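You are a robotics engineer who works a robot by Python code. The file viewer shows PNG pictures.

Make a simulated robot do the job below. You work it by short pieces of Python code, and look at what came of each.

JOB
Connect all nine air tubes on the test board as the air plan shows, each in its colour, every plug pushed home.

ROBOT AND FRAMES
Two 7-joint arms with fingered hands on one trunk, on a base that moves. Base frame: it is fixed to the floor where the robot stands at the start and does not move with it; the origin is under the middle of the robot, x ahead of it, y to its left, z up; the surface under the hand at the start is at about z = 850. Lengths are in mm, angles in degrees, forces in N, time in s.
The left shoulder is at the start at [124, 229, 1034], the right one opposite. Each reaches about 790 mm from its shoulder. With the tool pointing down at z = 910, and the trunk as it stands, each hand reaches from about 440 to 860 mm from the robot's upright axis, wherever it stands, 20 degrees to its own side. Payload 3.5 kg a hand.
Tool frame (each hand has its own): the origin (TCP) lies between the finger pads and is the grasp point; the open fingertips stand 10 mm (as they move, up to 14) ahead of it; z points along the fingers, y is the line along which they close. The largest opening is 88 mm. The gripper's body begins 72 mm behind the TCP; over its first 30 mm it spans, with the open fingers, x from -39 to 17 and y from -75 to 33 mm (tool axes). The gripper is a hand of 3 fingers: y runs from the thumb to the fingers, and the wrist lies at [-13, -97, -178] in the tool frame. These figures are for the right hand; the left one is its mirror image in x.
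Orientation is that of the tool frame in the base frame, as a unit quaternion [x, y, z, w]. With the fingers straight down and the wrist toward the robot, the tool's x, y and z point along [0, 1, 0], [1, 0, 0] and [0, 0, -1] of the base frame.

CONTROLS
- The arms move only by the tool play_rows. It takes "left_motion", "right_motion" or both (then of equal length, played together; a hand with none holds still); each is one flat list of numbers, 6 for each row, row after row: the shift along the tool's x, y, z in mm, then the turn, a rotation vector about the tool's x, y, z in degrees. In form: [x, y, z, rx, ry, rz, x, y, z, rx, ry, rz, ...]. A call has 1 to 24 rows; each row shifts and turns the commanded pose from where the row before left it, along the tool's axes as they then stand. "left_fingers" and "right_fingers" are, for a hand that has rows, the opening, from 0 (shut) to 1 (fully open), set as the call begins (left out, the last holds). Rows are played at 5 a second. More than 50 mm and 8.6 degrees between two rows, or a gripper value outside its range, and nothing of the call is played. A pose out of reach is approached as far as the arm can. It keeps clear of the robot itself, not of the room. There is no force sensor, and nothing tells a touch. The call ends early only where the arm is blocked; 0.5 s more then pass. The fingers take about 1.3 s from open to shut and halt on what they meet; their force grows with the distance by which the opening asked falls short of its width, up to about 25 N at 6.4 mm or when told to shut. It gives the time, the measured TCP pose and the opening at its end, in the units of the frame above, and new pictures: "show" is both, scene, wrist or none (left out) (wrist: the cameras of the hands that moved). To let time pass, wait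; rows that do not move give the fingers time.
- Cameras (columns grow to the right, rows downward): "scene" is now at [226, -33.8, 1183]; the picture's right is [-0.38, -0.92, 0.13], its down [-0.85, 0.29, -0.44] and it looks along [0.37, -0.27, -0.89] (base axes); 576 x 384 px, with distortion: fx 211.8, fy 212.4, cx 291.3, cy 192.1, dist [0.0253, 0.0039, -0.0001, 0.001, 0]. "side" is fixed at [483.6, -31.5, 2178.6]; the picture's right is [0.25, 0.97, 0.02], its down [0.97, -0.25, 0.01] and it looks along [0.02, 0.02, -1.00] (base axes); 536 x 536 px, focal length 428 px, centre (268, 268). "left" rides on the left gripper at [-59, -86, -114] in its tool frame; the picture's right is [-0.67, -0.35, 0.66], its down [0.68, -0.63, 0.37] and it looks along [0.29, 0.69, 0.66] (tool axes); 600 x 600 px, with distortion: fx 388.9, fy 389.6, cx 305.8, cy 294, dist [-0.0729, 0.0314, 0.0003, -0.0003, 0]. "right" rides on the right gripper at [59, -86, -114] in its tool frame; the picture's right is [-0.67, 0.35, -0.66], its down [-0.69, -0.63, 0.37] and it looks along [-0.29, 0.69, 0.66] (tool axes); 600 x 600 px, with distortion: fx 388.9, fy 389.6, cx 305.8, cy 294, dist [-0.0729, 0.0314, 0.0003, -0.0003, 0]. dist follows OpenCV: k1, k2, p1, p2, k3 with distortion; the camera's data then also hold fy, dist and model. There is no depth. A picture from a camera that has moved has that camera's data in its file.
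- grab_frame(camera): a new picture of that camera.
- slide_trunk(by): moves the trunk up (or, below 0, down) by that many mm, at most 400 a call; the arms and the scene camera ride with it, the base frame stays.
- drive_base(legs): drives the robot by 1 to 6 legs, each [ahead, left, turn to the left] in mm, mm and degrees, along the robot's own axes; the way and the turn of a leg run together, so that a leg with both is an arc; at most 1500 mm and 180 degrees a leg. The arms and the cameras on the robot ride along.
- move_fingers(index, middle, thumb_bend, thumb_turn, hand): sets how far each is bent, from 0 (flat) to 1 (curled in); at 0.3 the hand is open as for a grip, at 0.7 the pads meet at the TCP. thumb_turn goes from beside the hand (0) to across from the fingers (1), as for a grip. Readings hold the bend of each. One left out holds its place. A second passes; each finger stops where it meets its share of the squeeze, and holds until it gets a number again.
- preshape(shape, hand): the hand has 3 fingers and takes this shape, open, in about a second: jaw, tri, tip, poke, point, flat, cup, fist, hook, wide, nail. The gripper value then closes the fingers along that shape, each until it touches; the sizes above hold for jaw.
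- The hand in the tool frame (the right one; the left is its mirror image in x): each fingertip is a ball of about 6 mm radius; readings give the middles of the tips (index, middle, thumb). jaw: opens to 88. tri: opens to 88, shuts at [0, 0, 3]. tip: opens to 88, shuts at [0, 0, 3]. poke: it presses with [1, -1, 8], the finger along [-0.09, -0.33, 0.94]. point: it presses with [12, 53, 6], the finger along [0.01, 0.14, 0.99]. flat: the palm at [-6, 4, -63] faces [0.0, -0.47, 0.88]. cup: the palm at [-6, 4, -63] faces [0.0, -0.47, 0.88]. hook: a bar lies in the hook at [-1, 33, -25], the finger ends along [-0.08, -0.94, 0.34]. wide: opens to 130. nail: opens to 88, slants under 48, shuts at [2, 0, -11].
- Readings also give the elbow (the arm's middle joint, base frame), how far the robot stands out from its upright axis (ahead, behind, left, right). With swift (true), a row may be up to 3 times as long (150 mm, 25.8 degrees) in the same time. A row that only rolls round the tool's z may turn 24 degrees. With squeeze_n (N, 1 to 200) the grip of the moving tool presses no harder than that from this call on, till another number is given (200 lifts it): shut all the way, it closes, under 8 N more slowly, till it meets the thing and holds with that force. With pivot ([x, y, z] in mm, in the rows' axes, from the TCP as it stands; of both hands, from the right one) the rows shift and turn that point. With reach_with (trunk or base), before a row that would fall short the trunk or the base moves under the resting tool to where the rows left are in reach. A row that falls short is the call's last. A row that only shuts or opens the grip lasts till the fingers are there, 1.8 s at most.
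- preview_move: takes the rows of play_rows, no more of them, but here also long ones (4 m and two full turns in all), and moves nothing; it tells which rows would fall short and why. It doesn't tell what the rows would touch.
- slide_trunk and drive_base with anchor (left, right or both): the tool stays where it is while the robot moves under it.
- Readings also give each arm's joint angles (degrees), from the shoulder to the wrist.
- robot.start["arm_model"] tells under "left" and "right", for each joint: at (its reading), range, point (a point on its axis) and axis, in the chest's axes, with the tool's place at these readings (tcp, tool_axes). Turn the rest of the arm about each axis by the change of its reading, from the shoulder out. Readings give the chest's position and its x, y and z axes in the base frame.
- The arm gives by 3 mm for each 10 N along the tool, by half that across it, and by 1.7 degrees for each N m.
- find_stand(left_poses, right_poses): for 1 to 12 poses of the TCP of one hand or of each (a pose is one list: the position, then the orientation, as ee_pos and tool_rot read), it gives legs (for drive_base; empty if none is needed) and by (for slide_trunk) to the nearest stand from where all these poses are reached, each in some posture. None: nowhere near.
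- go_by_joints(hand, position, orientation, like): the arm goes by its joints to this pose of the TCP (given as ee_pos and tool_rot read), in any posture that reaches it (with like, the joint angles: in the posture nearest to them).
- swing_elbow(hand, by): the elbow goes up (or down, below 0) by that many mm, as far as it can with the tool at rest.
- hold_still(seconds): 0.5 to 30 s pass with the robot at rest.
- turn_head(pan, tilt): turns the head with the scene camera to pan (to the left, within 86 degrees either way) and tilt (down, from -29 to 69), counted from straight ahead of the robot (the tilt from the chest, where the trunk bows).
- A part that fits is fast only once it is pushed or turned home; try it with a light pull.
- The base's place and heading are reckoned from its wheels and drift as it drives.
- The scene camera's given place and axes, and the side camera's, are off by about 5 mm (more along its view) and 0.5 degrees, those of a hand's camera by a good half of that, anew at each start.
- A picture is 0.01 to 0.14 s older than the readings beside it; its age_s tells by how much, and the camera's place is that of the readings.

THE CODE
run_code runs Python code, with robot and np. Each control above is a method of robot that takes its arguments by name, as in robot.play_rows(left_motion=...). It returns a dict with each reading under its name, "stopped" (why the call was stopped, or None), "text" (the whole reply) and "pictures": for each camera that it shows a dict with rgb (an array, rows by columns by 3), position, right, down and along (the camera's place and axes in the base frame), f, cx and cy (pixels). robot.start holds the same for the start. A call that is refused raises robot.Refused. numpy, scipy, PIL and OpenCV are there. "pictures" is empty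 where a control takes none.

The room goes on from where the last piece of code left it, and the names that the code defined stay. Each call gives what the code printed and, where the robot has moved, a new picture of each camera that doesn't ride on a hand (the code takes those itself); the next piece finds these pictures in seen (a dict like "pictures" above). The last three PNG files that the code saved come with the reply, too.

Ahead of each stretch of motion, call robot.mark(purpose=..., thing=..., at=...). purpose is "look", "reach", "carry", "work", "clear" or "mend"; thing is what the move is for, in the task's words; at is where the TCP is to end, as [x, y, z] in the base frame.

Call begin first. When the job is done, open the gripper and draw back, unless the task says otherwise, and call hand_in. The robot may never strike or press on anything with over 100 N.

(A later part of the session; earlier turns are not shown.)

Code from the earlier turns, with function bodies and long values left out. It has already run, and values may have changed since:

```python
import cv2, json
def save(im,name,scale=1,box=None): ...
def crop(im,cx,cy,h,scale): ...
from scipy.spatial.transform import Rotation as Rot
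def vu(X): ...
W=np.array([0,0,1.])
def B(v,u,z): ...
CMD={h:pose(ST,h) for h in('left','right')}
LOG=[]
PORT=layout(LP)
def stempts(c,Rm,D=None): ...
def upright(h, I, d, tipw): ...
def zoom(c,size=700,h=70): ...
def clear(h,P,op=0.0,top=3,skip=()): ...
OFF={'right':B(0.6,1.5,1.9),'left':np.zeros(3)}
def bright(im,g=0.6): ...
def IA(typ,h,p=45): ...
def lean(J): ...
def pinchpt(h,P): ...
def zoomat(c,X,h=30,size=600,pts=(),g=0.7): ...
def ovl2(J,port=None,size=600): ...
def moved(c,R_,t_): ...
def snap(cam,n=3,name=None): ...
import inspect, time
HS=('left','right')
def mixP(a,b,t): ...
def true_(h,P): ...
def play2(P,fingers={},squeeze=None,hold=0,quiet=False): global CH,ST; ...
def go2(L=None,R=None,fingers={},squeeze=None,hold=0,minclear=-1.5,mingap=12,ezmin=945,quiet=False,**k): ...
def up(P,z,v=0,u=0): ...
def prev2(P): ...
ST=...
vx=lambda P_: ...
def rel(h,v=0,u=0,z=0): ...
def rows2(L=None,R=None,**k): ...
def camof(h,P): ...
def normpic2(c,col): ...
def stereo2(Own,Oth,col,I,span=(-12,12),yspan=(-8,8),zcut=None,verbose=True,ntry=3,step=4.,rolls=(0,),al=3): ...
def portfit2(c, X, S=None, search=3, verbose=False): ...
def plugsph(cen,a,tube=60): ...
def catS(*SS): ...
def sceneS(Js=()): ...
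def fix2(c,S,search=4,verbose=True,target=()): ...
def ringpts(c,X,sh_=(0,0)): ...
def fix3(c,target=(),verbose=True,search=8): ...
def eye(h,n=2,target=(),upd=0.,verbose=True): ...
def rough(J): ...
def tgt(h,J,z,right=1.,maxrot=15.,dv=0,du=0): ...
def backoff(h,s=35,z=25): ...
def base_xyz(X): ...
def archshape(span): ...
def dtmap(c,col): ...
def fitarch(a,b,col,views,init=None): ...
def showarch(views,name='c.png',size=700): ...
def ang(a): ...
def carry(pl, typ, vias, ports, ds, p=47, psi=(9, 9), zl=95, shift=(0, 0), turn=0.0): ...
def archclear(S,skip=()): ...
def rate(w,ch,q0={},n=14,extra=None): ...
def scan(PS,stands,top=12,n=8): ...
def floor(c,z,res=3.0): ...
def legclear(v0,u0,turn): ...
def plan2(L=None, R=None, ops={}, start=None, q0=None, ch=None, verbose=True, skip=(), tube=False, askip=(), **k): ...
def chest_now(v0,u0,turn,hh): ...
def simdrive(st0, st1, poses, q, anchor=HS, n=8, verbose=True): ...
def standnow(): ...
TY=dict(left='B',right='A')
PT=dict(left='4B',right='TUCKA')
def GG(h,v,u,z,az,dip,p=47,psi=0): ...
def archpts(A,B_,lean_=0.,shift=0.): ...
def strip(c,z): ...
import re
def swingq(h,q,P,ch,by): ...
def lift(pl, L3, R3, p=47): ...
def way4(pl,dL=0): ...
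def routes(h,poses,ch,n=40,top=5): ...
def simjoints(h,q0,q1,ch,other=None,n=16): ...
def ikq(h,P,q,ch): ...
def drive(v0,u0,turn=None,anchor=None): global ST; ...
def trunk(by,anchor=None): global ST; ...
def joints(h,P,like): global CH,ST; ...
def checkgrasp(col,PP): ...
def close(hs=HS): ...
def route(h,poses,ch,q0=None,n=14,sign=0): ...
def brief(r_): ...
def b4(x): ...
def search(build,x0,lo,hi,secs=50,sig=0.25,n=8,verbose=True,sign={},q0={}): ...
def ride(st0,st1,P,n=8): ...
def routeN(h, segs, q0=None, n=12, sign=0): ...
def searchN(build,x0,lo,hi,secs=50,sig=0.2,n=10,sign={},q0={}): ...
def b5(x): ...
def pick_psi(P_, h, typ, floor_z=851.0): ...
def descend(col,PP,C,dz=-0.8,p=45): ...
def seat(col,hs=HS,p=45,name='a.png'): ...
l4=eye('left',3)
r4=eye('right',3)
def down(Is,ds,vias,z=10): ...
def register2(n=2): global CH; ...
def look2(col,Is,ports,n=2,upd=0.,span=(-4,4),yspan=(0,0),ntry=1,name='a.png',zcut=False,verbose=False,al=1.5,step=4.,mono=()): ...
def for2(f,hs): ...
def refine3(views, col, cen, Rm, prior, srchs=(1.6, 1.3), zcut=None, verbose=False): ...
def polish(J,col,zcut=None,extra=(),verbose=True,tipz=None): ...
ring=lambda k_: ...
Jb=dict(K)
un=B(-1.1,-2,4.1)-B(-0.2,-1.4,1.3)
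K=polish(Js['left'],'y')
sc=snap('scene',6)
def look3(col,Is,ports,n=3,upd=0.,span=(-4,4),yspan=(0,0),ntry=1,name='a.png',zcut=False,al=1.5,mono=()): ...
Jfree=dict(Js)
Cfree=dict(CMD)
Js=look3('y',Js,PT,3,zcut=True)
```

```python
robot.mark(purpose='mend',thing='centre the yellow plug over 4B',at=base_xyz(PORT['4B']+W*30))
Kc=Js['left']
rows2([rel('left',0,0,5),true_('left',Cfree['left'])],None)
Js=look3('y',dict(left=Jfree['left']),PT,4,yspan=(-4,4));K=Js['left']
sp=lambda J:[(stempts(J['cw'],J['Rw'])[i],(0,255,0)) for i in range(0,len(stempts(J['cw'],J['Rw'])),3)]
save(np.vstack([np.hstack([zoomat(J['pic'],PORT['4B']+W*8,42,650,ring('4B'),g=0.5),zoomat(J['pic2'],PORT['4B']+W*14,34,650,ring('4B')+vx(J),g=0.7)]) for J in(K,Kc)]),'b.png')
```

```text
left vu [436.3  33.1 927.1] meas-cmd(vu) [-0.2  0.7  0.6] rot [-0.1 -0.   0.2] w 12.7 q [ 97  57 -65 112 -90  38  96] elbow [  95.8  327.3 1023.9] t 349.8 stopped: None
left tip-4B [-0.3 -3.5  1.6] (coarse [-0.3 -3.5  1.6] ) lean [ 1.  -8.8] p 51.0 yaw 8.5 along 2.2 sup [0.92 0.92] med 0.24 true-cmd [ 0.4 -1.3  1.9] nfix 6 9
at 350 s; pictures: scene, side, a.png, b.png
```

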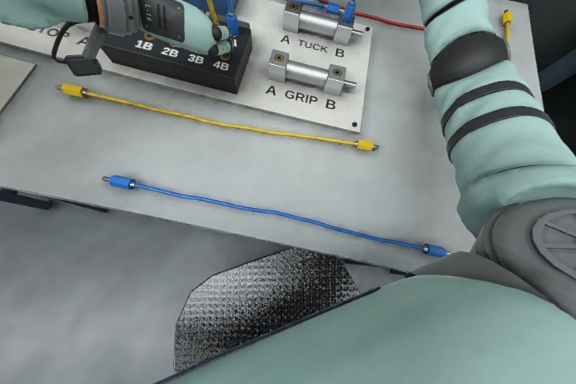

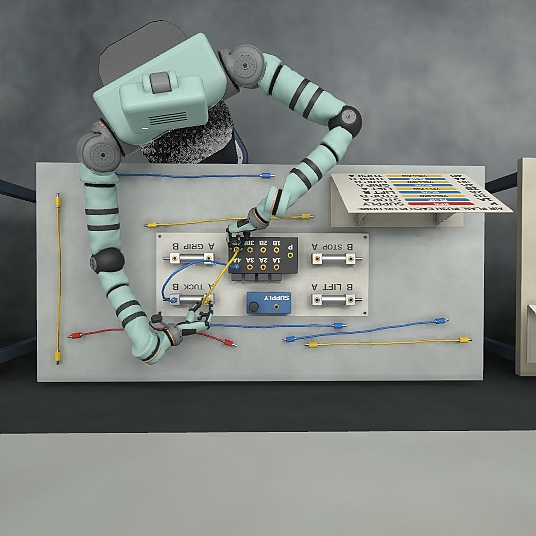

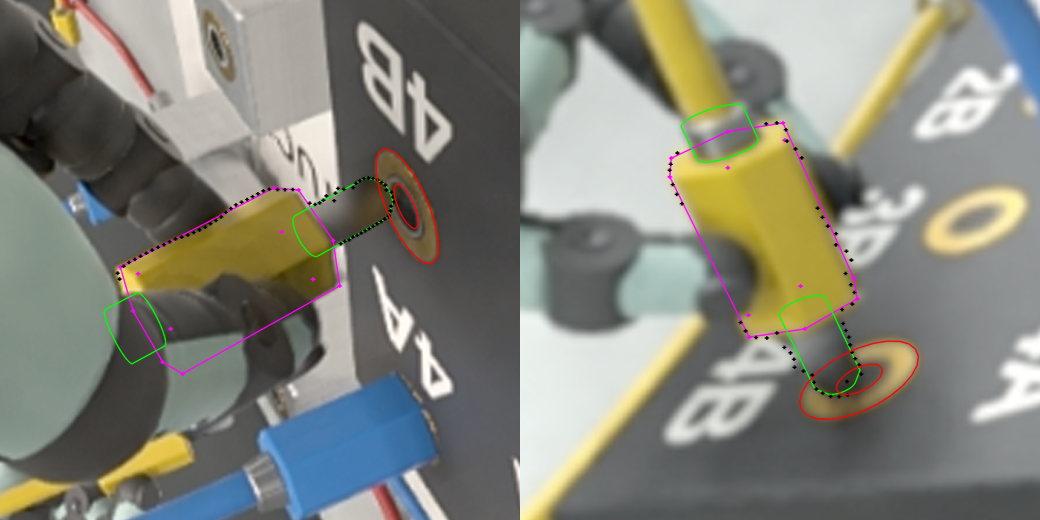

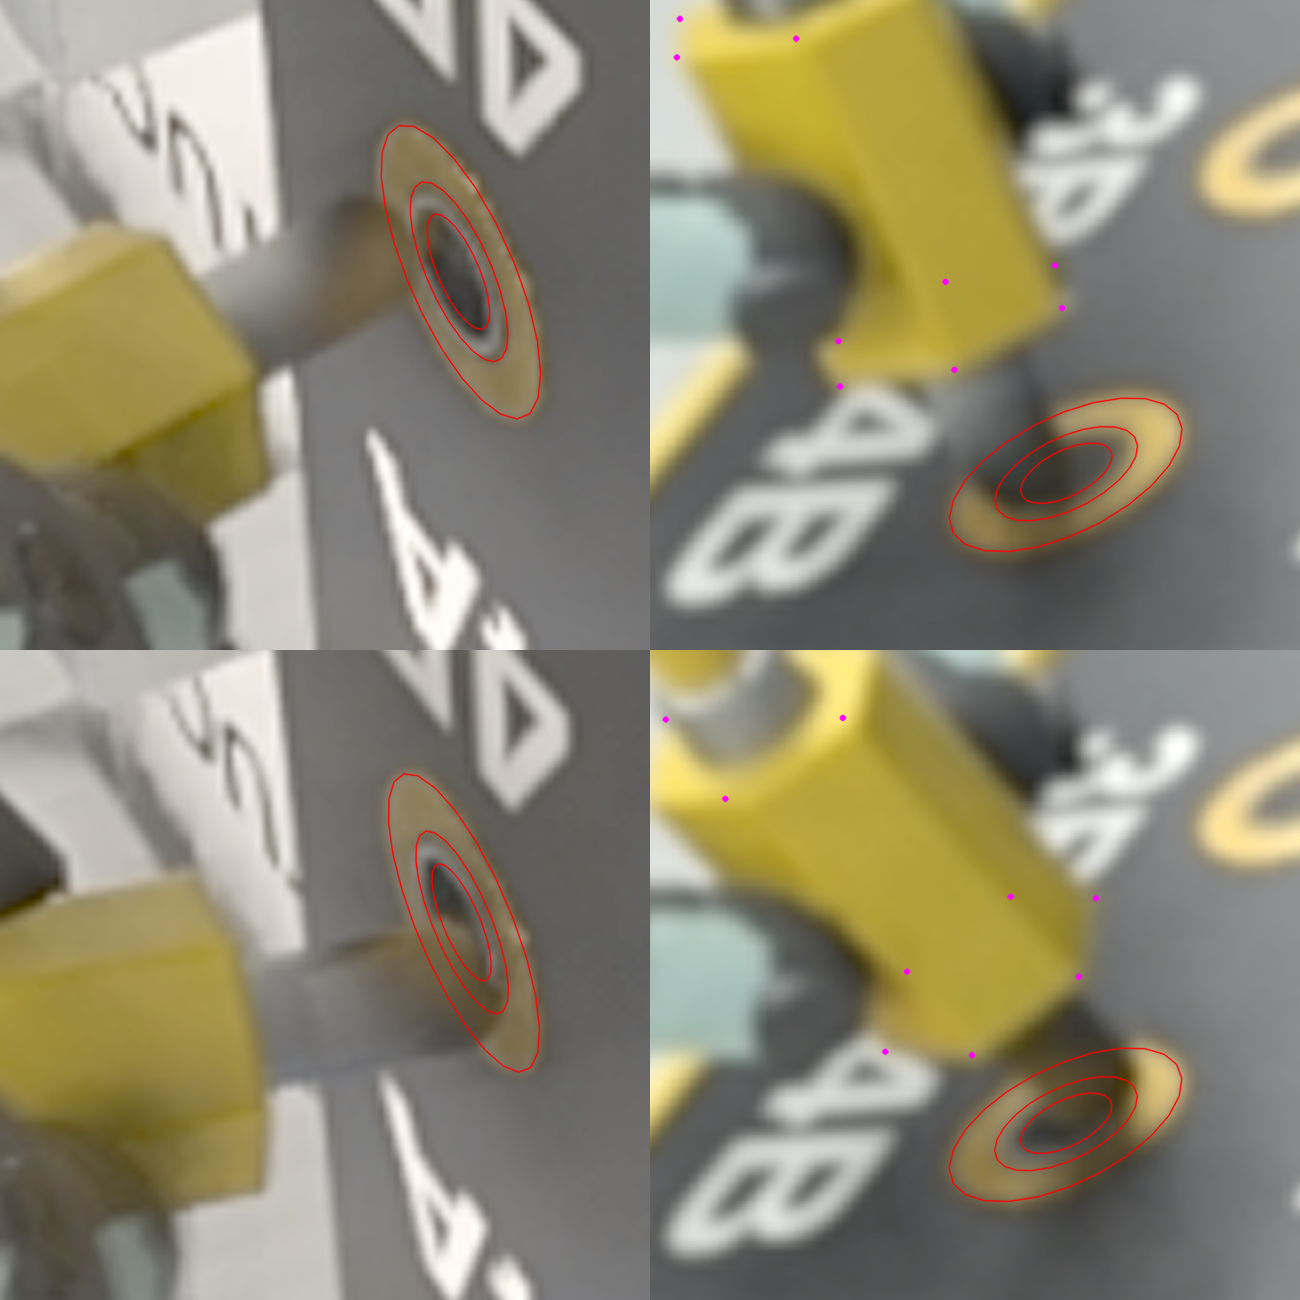

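```python
FACE=0.5;TRACE=[]
def err_(J): d=vu(J['tw']-PORT[J['port']]);return d[:2],d[2]-FACE,np.hypot(*lean(J))
def enter(col,Js,steps=6,mono=(),free=None,gain=1.0):
    # centre the hovering tips by the cameras and ease them into their bores
    Js=dict(Js);done=set();free=free if free is not None else {}
    for it in range(steps):
        mv={}
        for h,J in Js.items():
            e,z,ln=err_(J);r=np.hypot(*e)
            if z<-0.7: done.add(h);continue
            if z>0.3 or h not in free:
                free[h]=(CMD[h],J)
                if r>1.3 or ln>3 or z>2.8: T_=tgt(h,J,FACE+1.4,1. if ln>1.5 else 0.);mv[h]=[up(T_,0.6) if z<2.5 else mixP(true_(h,CMD[h]),T_,0.6),T_];what='hover'
                else: mv[h]=[tgt(h,J,FACE+x,0.) for x in(0.8,-0.4,-1.7)];what='in'
            else:
                C0,J0=free[h];zc=err_(J0)[1]+CMD[h][0][2]-C0[0][2]
                if r<2.0 and ln<5 and not J.get('slid',0)>=2: d=-e*1.25;mv[h]=[rel(h,d[0]*.5,d[1]*.5,-1.0-zc),rel(h,d[0],d[1],-1.2-zc),rel(h,d[0],d[1],-1.7-zc)];what='slide'
                else: mv[h]=[rel(h,0,0,1.6-zc)];what='lift'
            J['what']=what;print('  ',h,what)
        if not mv: return Js,True
        rows2(*[mv.get(h) for h in HS],quiet=True);old=Js
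        Js={**Js,**look3(col,{h:Js[h] for h in mv},PT,3,zcut=any(Js[h]['what'] in('in','slide') for h in mv),mono=mono,span=(0,0))}
        for h in mv: Js[h]['slid']=old[h].get('slid',0)+1 if old[h]['what']=='slide' else 0;TRACE.append((h,old[h]['what'],ST['time_s'],err_(old[h]),err_(Js[h])))
    return Js,all(err_(J)[1]<-0.7 for J in Js.values())
FREE={};Js,ok=enter('y',Js,2,free=FREE);print(ok,ST['time_s'])
```

```text
left hover
Traceback (most recent call last):
  File "code233", line 26, in <module>
    FREE={};Js,ok=enter('y',Js,2,free=FREE);print(ok,ST['time_s'])
                  ~~~~~^^^^^^^^^^^^^^^^^^^^
  File "code233", line 22, in enter
    rows2(*[mv.get(h) for h in HS],quiet=True);old=Js
    ~~~~~^^^^^^^^^^^^^^^^^^^^^^^^^^^^^^^^^^^^^
  File "code168", line 5, in rows2
    return play2({h:p_+[p_[-1]]*(n-len(p_)) for h,p_ in P.items()},**k)
  File "code161", line 47, in play2
    r=robot.play_rows(**kw);ST=r;CH=chest_of(r);LOG.append(r['text']);fingers={}
Refused: row 1 steps farther than a row can; nothing moved
at 350 s; pictures: scene, side
```

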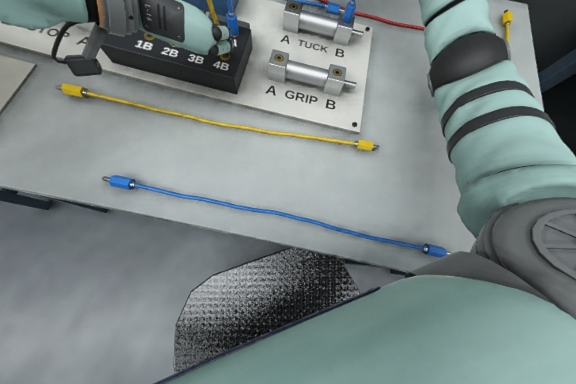

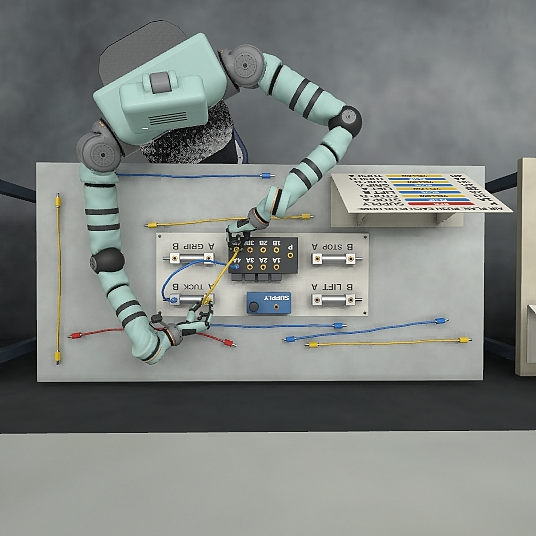

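```python
def rows2(L=None,R=None,**k):
    P={h:[true_(h,CMD[h])]+list(w) for h,w in(('left',L),('right',R)) if w};n=max(len(p_) for p_ in P.values());P={h:p_+[p_[-1]]*(n-len(p_)) for h,p_ in P.items()};O={h:[p_[0]] for h,p_ in P.items()}
    for i in range(1,n):
        m=int(max(np.ceil(max(np.degrees(Rot.from_matrix(p_[i-1][1].T@p_[i][1]).magnitude())/4.5,np.linalg.norm(p_[i][0]-p_[i-1][0])/30,0.1)) for p_ in P.values()))
        for h,p_ in P.items(): O[h]+=[mixP(p_[i-1],p_[i],t) for t in np.linspace(0,1,m+1)[1:]]
    return play2(O,**k)
print(clear('left',up(tgt('left',Js['left'],2),-16),0.1,3))
FREE={};Js,ok=enter('y',Js,2,free=FREE);print(ok,ST['time_s'])
```

```text
[('index/manifold', 6.1), ('thumb/manifold', 10.2), ('middle/manifold', 29.4)]
   left hover
left tip-4B [1.4 2.2 4. ] (coarse [1.5 2.3 3.9] ) lean [0.5 7.8] p 51.5 yaw 0.7 along 0.3 sup [0.87 0.92] med 0.27 true-cmd [-0.1 -1.9  2.1] nfix 7 10
   left hover
left tip-4B [1.2 4.2 3.1] (coarse [0.3 5.  3.4] ) lean [0.6 7.9] p 52.1 yaw -7.1 along -1.1 sup [0.9  0.89] med 0.21 true-cmd [ 0.3 -1.   1.9] nfix 6 10
False 353.2
at 354 s; pictures: scene, side, a.png
```

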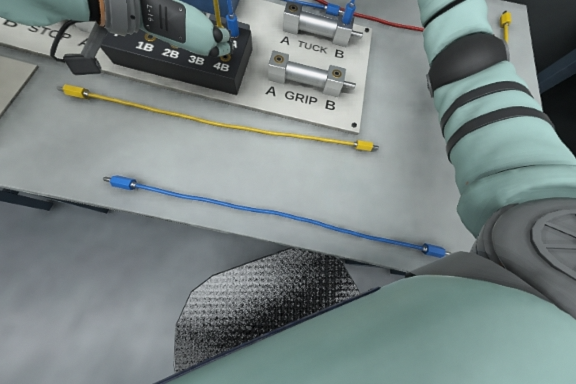

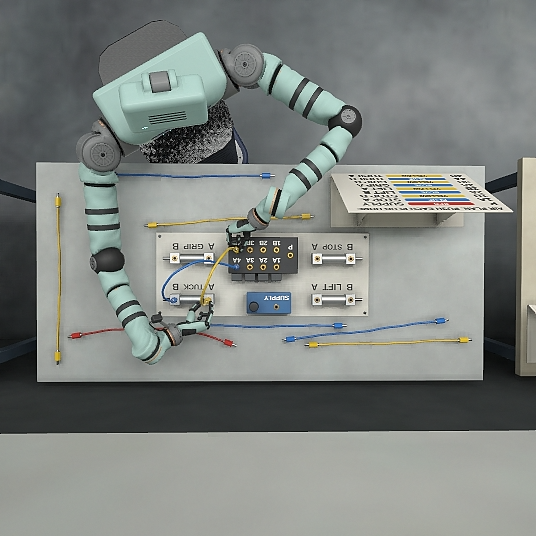

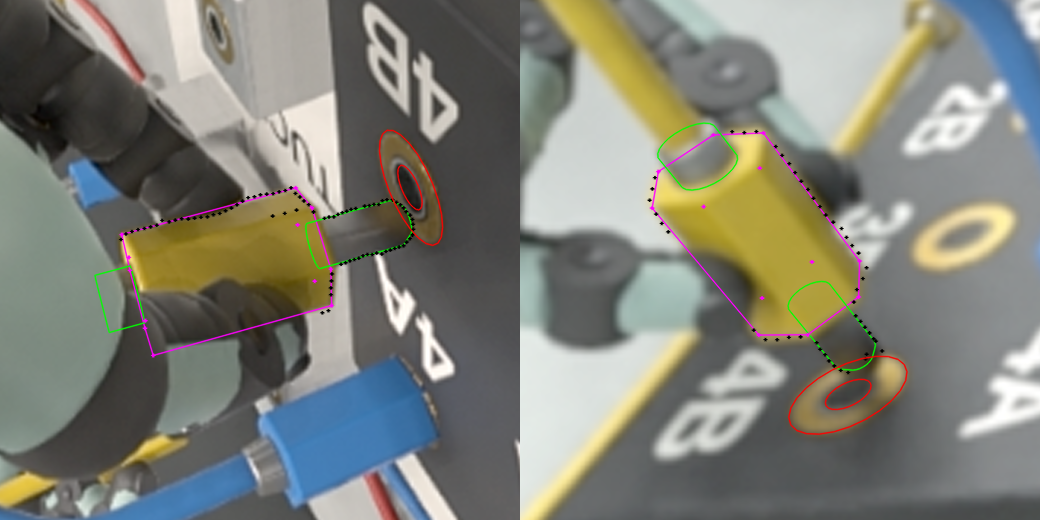

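```python
for t in LOG[-12:]:
    g=lambda k_:re.search(k_+r': (.*)',t).group(1);T_=np.array(eval(g('left_fingertips')));print(g('time_s'),T_[[0,2]].tolist(),g('left_bend'),g('left_grip_width'),'| R',np.array(eval(g('right_fingertips')))[[0,2]].tolist())
ims=[]
for i in range(3):
    r_=robot.grab_frame(camera='left');c=dict(r_['pictures']['left']);c['cam']='left';print(r_['text'][:150].replace('\n',' '));ims.append(bright(zoom(c,450,75)));time.sleep(0.3)
save(np.hstack(ims),'a.png')
sd=snap('side',3);save(sd,'b.png',4,(140,200,320,360))
```

```text
331.9 [[0.6, 10.9, 3.1], [-0.9, -11.2, 1.8]] [0.66, 0.97, 0.66, 1.0] 10.8 | R [[1.2, 9.3, 2.3], [0.2, -11.8, 1.7]]
336.2 [[0.4, 12.6, 3.1], [-0.1, -11.2, 1.7]] [0.64, 1.0, 0.66, 1.0] 11.0 | R [[-0.1, 9.3, 3.4], [1.8, -11.5, 2.2]]
337.9 [[-1.1, 11.6, 2.0], [0.8, -10.9, 1.9]] [0.66, 1.0, 0.65, 1.0] 13.1 | R [[2.8, 9.9, 3.6], [1.8, -11.5, 2.2]]
340.1 [[-0.3, 10.8, 4.2], [0.2, -10.6, 1.0]] [0.66, 1.0, 0.65, 1.0] 12.5 | R [[-0.4, 10.2, 1.9], [2.5, -12.2, 1.8]]
341.0 [[-0.3, 10.8, 4.2], [0.2, -10.6, 1.0]] [0.66, 1.0, 0.65, 1.0] 12.6 | R [[0.7, 9.5, 3.8], [0.8, -10.6, 1.7]]
342.8 [[-0.3, 10.8, 4.2], [1.8, -9.5, 2.7]] [0.66, 1.0, 0.65, 1.0] 12.5 | R [[0.7, 9.5, 3.8], [0.9, -12.7, 1.7]]
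343.8 [[-0.3, 10.8, 4.2], [-1.0, -11.1, 1.9]] [0.66, 1.0, 0.65, 1.0] 11.8 | R [[0.7, 9.5, 3.8], [1.6, -10.5, 2.0]]
345.6 [[-0.9, 11.4, 3.5], [-1.0, -11.1, 1.9]] [0.66, 1.0, 0.65, 1.0] 13.1 | R [[0.7, 9.5, 3.8], [1.6, -10.5, 2.0]]
347.8 [[-4.9, 11.0, 2.9], [1.9, -8.7, 2.0]] [0.65, 1.0, 0.66, 1.0] 13.4 | R [[5.0, 8.4, 2.4], [-0.1, -13.2, 3.1]]
349.8 [[0.1, 12.1, 2.3], [-4.6, -10.3, 2.3]] [0.65, 1.0, 0.66, 0.98] 12.7 | R [[5.0, 8.4, 2.4], [3.7, -13.2, 2.6]]
351.3 [[0.1, 12.1, 2.3], [-1.2, -11.2, 2.1]] [0.65, 1.0, 0.66, 1.0] 11.6 | R [[5.0, 8.4, 2.4], [3.7, -13.2, 2.6]]
353.2 [[0.1, 12.1, 2.3], [0.6, -11.3, 2.6]] [0.65, 1.0, 0.65, 1.0] 12.2 | R [[2.7, 9.3, 3.1], [5.1, -13.1, 2.5]]
taken
taken
taken
at 354 s; pictures: a.png, b.png
```

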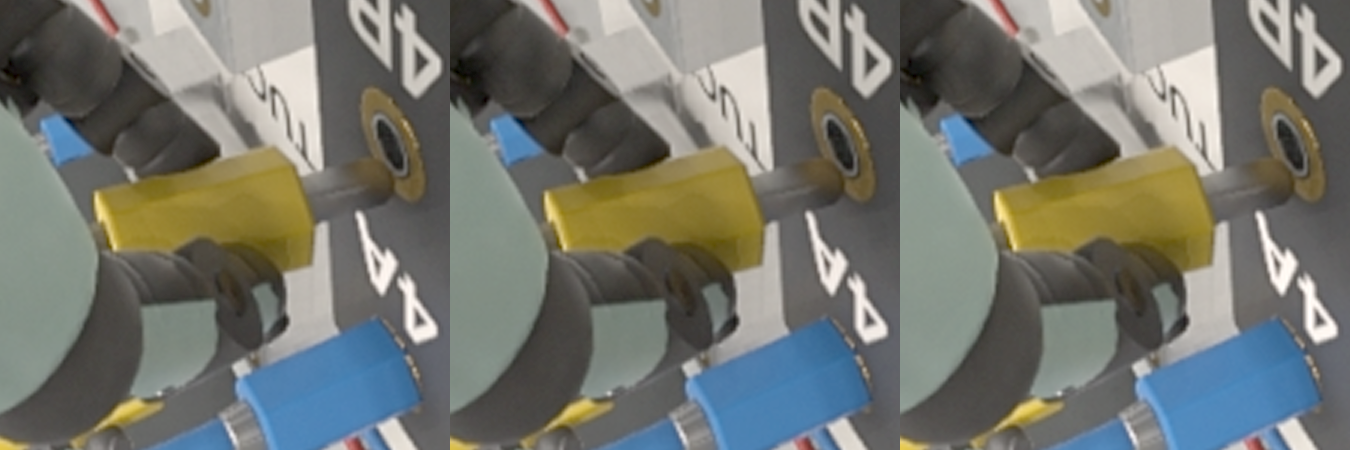

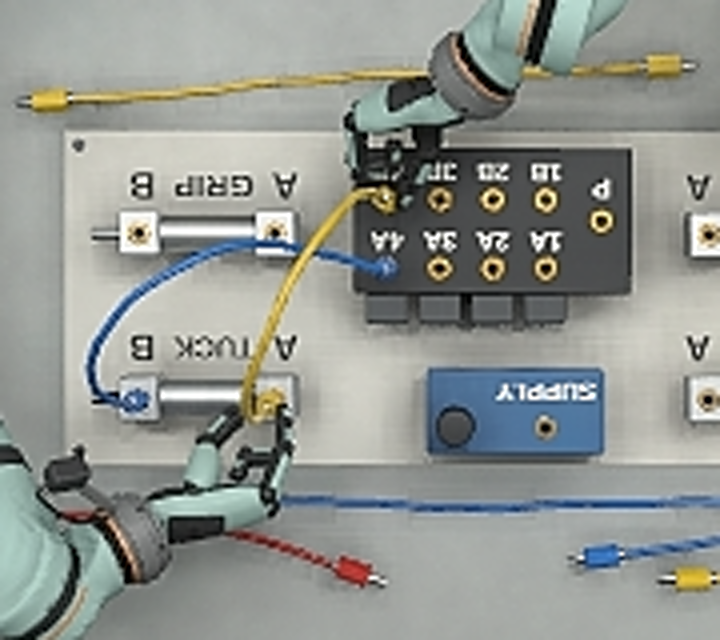

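```python
Ln=eye('left',3,verbose=False);Rn=eye('right',3,verbose=False)
def gz(c,cx,cy,h=60,size=440):
    im=cv2.resize(bright(crop(c,cx,cy,h,size/2/h)),(size,size))
    for x in range(0,size,55): cv2.line(im,(x,0),(x,size),(255,0,255),1);cv2.line(im,(0,x),(size,x),(255,0,255),1)
    return im
save(np.vstack([np.hstack([gz(c,340,368) for c in(l4,Jfree['left']['pic'],K['pic'],Ln)]),np.hstack([gz(c,280,368) for c in(r4,Jfree['left']['pic2'],K['pic2'],Rn)])]),'a.png')
```

```text
at 354 s; pictures: a.png
```

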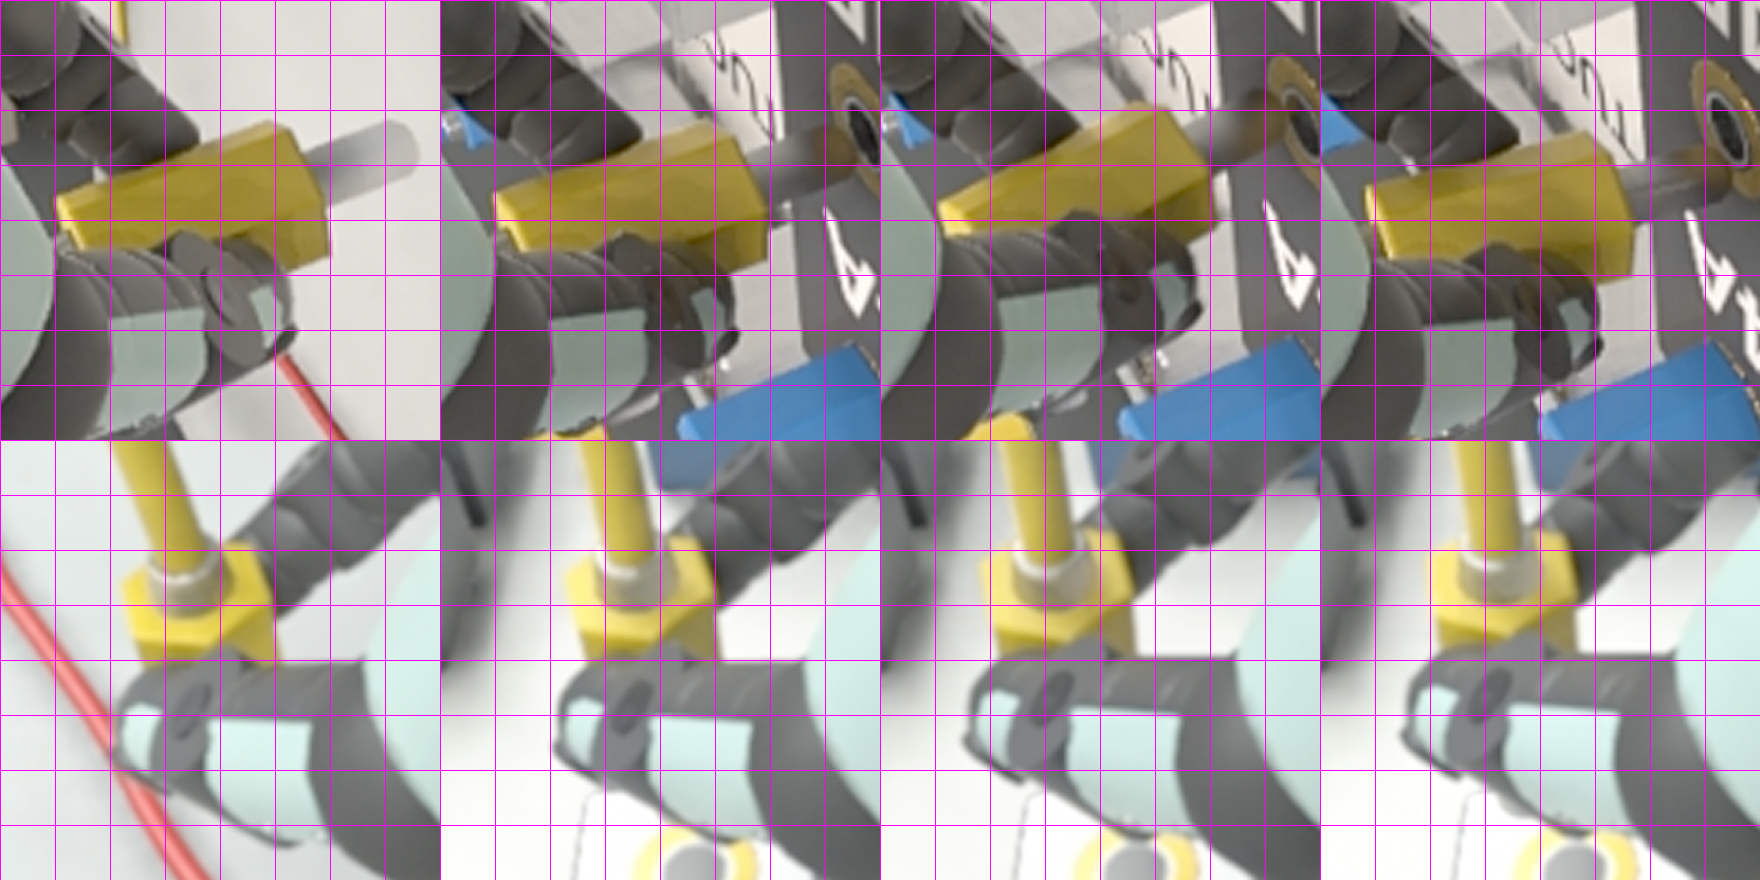

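```python
def tipsnow(): print(ST['time_s'],{h:(np.array(ST[h+'_fingertips'])[[0,2]].tolist(),ST[h+'_grip_width']) for h in HS})
rows2([rel('left',0,0,1.0)],[rel('right',0,0,0.5)],squeeze=15,hold=4,quiet=True);tipsnow()
Js=look3('y',Js,PT,2,yspan=(-4,8),span=(0,0))
```

```text
355.3 {'left': ([[-0.6, 11.0, 2.6], [0.2, -12.6, 2.2]], 11.9), 'right': ([[0.4, 10.1, 3.3], [3.8, -11.5, 2.0]], 9.9)}
left tip-4B [1.2 2.3 3. ] (coarse [0.6 2.8 3.1] ) lean [0.2 4.6] p 52.1 yaw -3.7 along -0.2 sup [0.92 0.87] med 0.22 true-cmd [ 0.3 -1.9  1.7] nfix 6 10
at 356 s; pictures: scene, side, a.png
```

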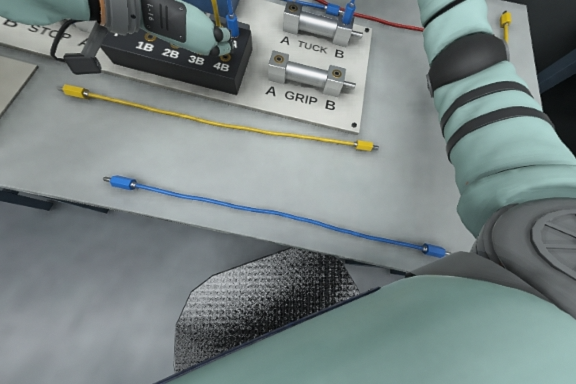

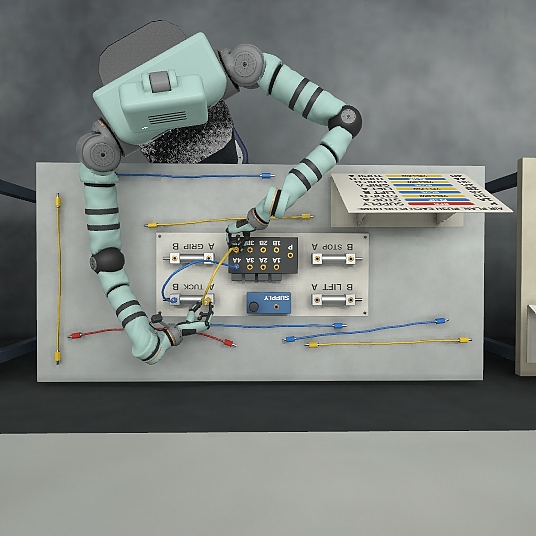

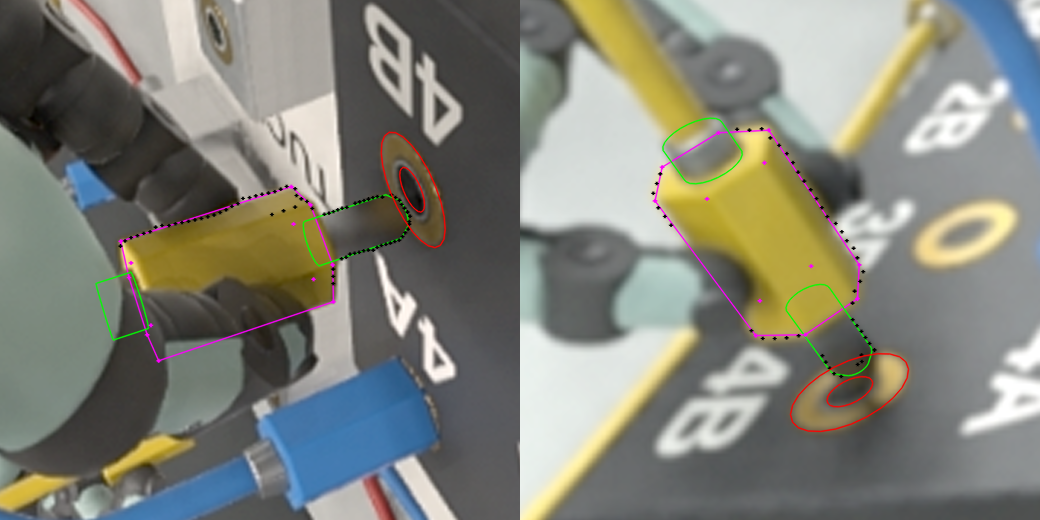

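```python
robot.mark(purpose='work',thing='press the yellow plug home in 4B',at=base_xyz(PORT['4B']+W*15))
FREE={};Js,ok=enter('y',Js,2,free=FREE);print(ok);tipsnow()
```

```text
left hover
left tip-4B [0.5 0.2 1.4] (coarse [0.5 0.1 1.3] ) lean [ 1.7 -2.3] p 49.7 yaw -1.8 along 0.1 sup [0.92 0.87] med 0.19 true-cmd [ 0.4 -1.1  1.4] nfix 5 10
   left in
left tip-4B [-0.3 -0.4 -0.5] (coarse [-0.2 -0.4 -0.4] ) lean [ 1.1 -1.6] p 50.4 yaw -2.5 along -0.3 sup [0.93 0.89] med 0.14 true-cmd [ 0.2 -1.5  1.8] nfix 5 10
True
357.9 {'left': ([[0.1, 11.1, 3.3], [0.2, -12.6, 2.2]], 11.3), 'right': ([[0.4, 10.1, 3.3], [2.0, -12.9, 2.5]], 10.3)}
at 358 s; pictures: scene, side, a.png
```

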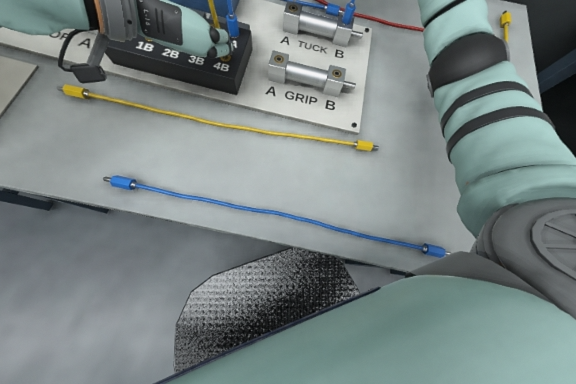

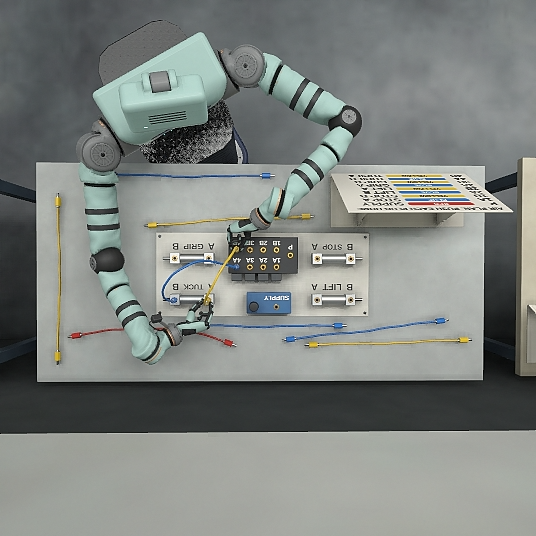

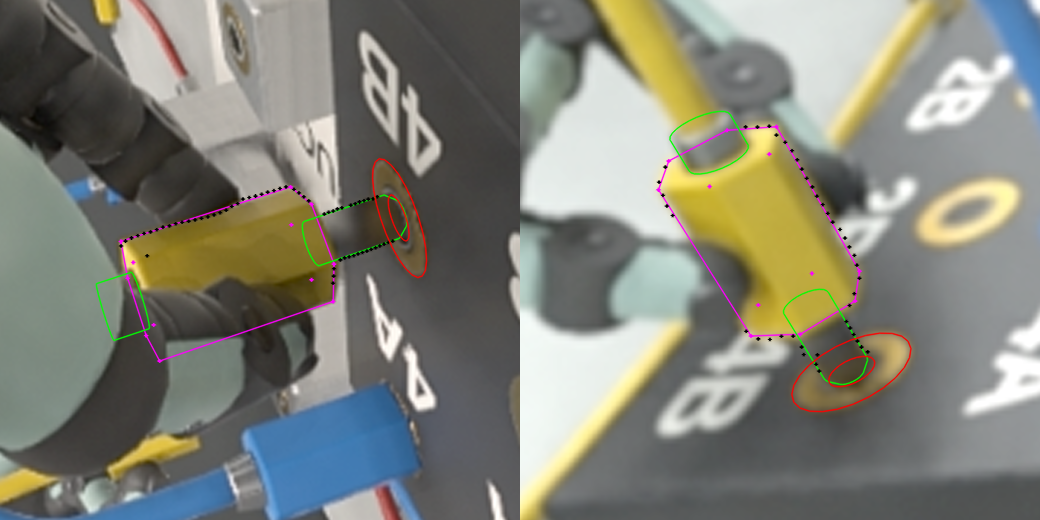

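```python
rows2([rel('left',0,0,z) for z in(-2,-4)],None,quiet=True)
Js=look3('y',Js,PT,2,zcut=True,span=(0,0),al=3);tipsnow()
```

```text
left tip-4B [-1.9  1.8 -4.5] (coarse [-0.8  0.7 -4.5] ) lean [ 3.2 -0.1] p 48.5 yaw -4.3 along -1.7 sup [0.9 0.9] med 0.27 true-cmd [-2.5 -0.2  0.4] nfix 0 10
358.8 {'left': ([[-0.3, 11.0, 3.8], [1.0, -11.7, 2.3]], 12.3), 'right': ([[0.4, 10.1, 3.3], [-0.3, -13.4, 3.0]], 9.7)}
at 359 s; pictures: scene, side, a.png
```

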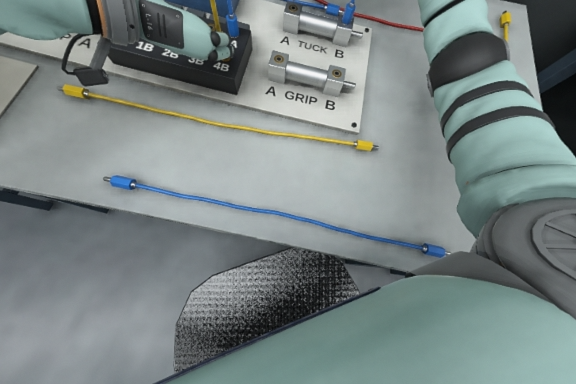

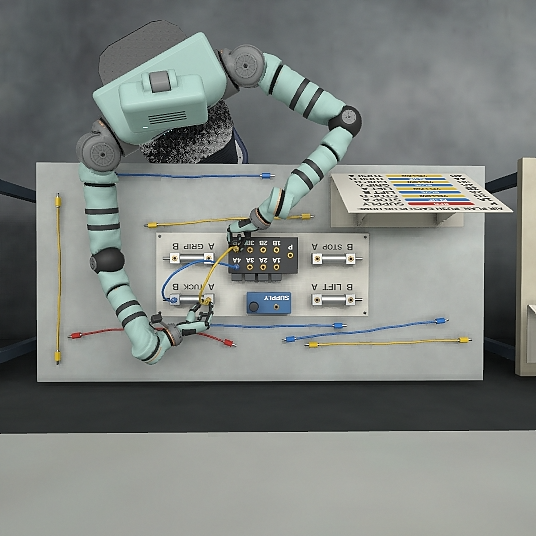

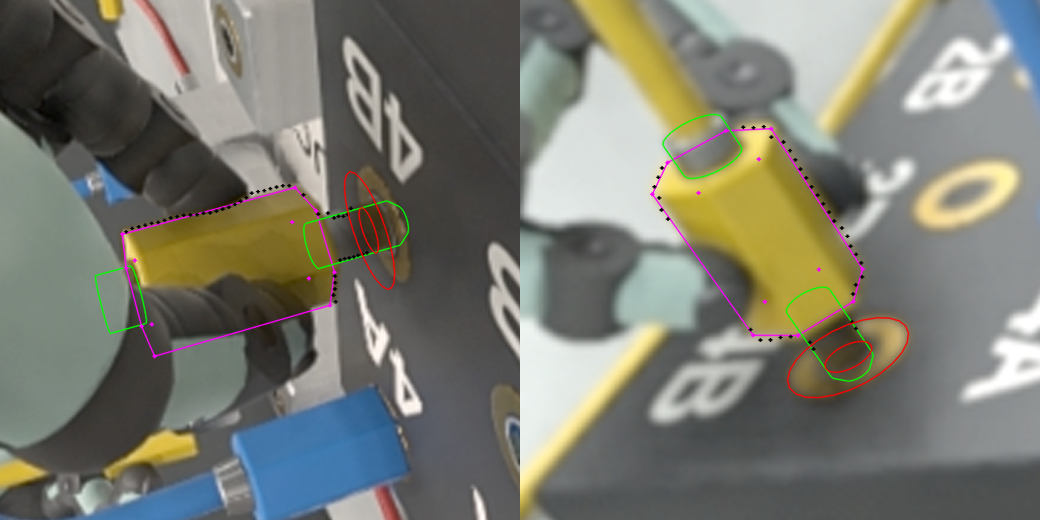

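```python
LASTOFF={}
def eye(h,n=2,target=(),upd=0.,verbose=True):
    c0=snap(h,n);best=None;rep=c0['tool'][0]-CMD[h][0];base=LASTOFF.get(h,OFF[h])
    for o in(0.5*rep+0.5*base,rep,base,base+W*3,rep+W*1.5,rep-W*1.5):
        c=moved(c0,np.eye(3),o-rep);c=fix3(c,target,False)
        if best is None or c['nfix']>best['nfix']: best=c
        if best['nfix']>=3: break
    c=best if best['nfix'] else moved(c0,np.eye(3),0*rep)
    c.setdefault('nfix',0);c.setdefault('fixed',[]);o=c['tool'][0]-CMD[h][0];c['off']=o
    if c['nfix']>=2: LASTOFF[h]=o
    if upd and c['nfix']>=2: OFF[h]=OFF[h]*(1-upd)+o*upd
    if verbose: print(h,'fix by',' '.join(c['fixed']),'true-cmd',vu(o))
    return c
rows2([rel('left',0,0,-z) for z in(3.5,7,10.5,14,17.5)],None,squeeze=25,quiet=True)
Js=look3('y',Js,PT,2,zcut=True,span=(0,0),al=4.5);tipsnow()
```

```text
left tip-4B [ 0.1  0.3 -8.2] (coarse [-1.2  1.6 -8.2] ) lean [1.5 4.5] p 51.3 yaw -8.8 along -6.9 sup [0.89 0.81] med 0.14 true-cmd [-0.6 -2.1  9. ] nfix 4 8
360.8 {'left': ([[0.0, 11.9, 2.9], [5.5, -8.4, 1.1]], 11.0), 'right': ([[0.4, 10.1, 3.3], [-0.3, -13.4, 3.0]], 9.7)}
at 361 s; pictures: scene, side, a.png
```

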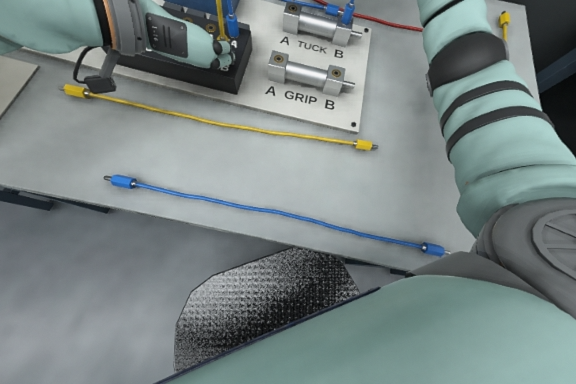

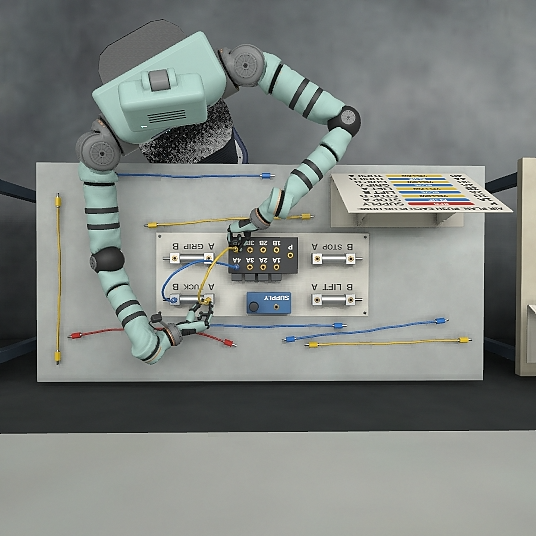

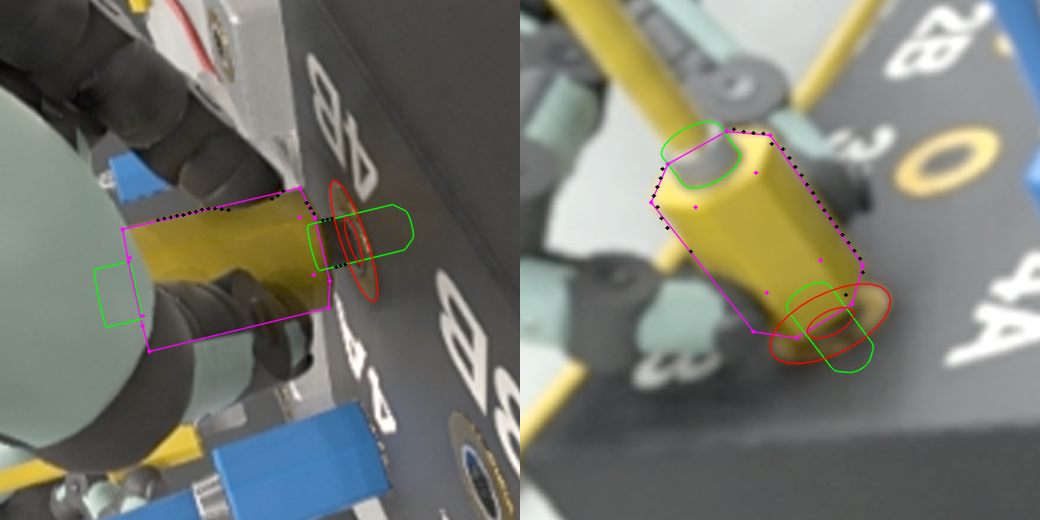

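```python
rows2([rel('left',0.7,2.6,0)],None,quiet=True,hold=1)
Js=look3('y',Js,PT,2,zcut=True,span=(0,0),yspan=(0,8),al=3);tipsnow()
```

```text
left tip-4B [-1.   1.2 -8.4] (coarse [-1.4  1.8 -8.4] ) lean [-0.1  5.5] p 53.0 yaw -9.6 along -7.3 sup [0.89 0.83] med 0.14 true-cmd [-1.1 -4.1  8.5] nfix 4 8
361.3 {'left': ([[0.0, 11.9, 2.9], [5.9, -7.2, 0.8]], 11.0), 'right': ([[0.4, 10.1, 3.3], [-0.3, -13.4, 3.0]], 9.7)}
at 361 s; pictures: scene, side, a.png
```

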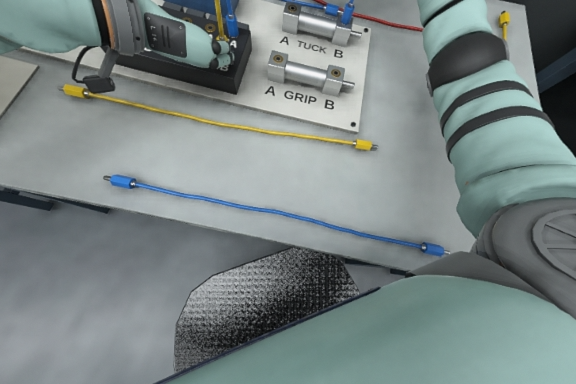

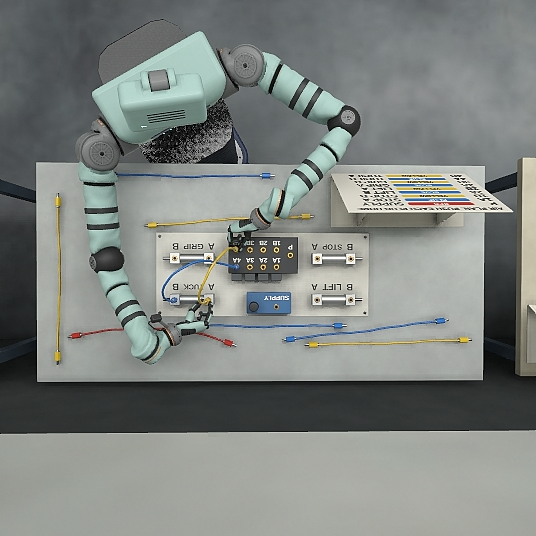

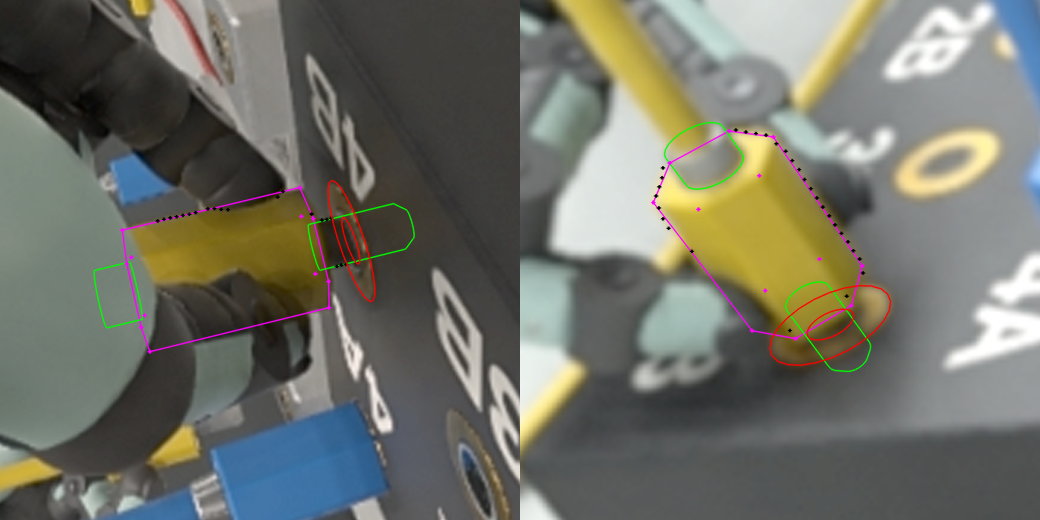

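```python
def hold_pose(h,port,depth,d,p,above=4.):
    I=IA(TY[h],h,p);P=upright(h,I,d,PORT[port]-W*depth);return up(P,above-2.65)
Pr=hold_pose('left','4B',8.4,-9,37,4.5);OFF['left']=B(0,-1.4,1.4)
print(vu(pinchpt('left',Pr)),clear('left',up(Pr,-10),0.12,2));P,info,q=plan2([rel('left',-0.7,-2.6,8.5),Pr,up(Pr,-14)],None,ops=dict(left=.25),skip=('manifold',),verbose=True)
if prev2(P):
    robot.mark(purpose='mend',thing='higher grip on the yellow plug in 4B',at=base_xyz(Pr[0]))
    rows2([rel('left',-0.7,-2.6,4),rel('left',-0.7,-2.6,8.5)],None,quiet=True)
    rows2([rel('left')],None,fingers=dict(left=.26),quiet=True)
    go2([Pr],None,dr=5,ezmin=915);c=eye('left',2);c2=eye('right',2)
    save(np.hstack([zoomat(c,PORT['4B']+W*15,70,600,ring('4B')),zoomat(c2,PORT['4B']+W*15,40,600,ring('4B'))]),'a.png');tipsnow();print(vu(pinchpt('left',c['tool'])-PORT['4B']))
```

```text
[437.8  29.8 918.7] [('index/manifold', 6.1), ('thumb/manifold', 7.1)]
   left {'err': 0.0, 'mg': 36, 'ez': 1012, 'card': 68, 'self': 173, 'clear': ('index/board', 37.3, 4), 'q': [102, 51, -69, 99, -80, 54, 87], 'arch': (45, '4A-TUCKB', 3), 'archend': 48}
   {'gap': (160, 3), 'rows': 4}
every row is in reach
left vu [436.5  28.6 920.7] meas-cmd(vu) [ 0.  -2.4  0.9] rot [0.  0.2 0.2] w 23.2 q [104  52 -68 101 -80  55  89] elbow [ 124.5  308.5 1045.3] t 364.9 stopped: None
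left fix by 2B 3A 3B 4B GRIPA true-cmd [ 0.1 -2.9  2.1]
right fix by 1A 1B 2A 2B 3A 3B 4B P GRIPA TUCKA true-cmd [ 1.7 -0.7  3.2]
364.9 {'left': ([[-0.2, 17.3, 3.5], [0.1, -18.2, 2.7]], 23.2), 'right': ([[0.4, 10.1, 3.3], [1.1, -13.6, 2.7]], 9.7)}
[-0.1 -1.5 22.9]
at 365 s; pictures: scene, side, a.png
```

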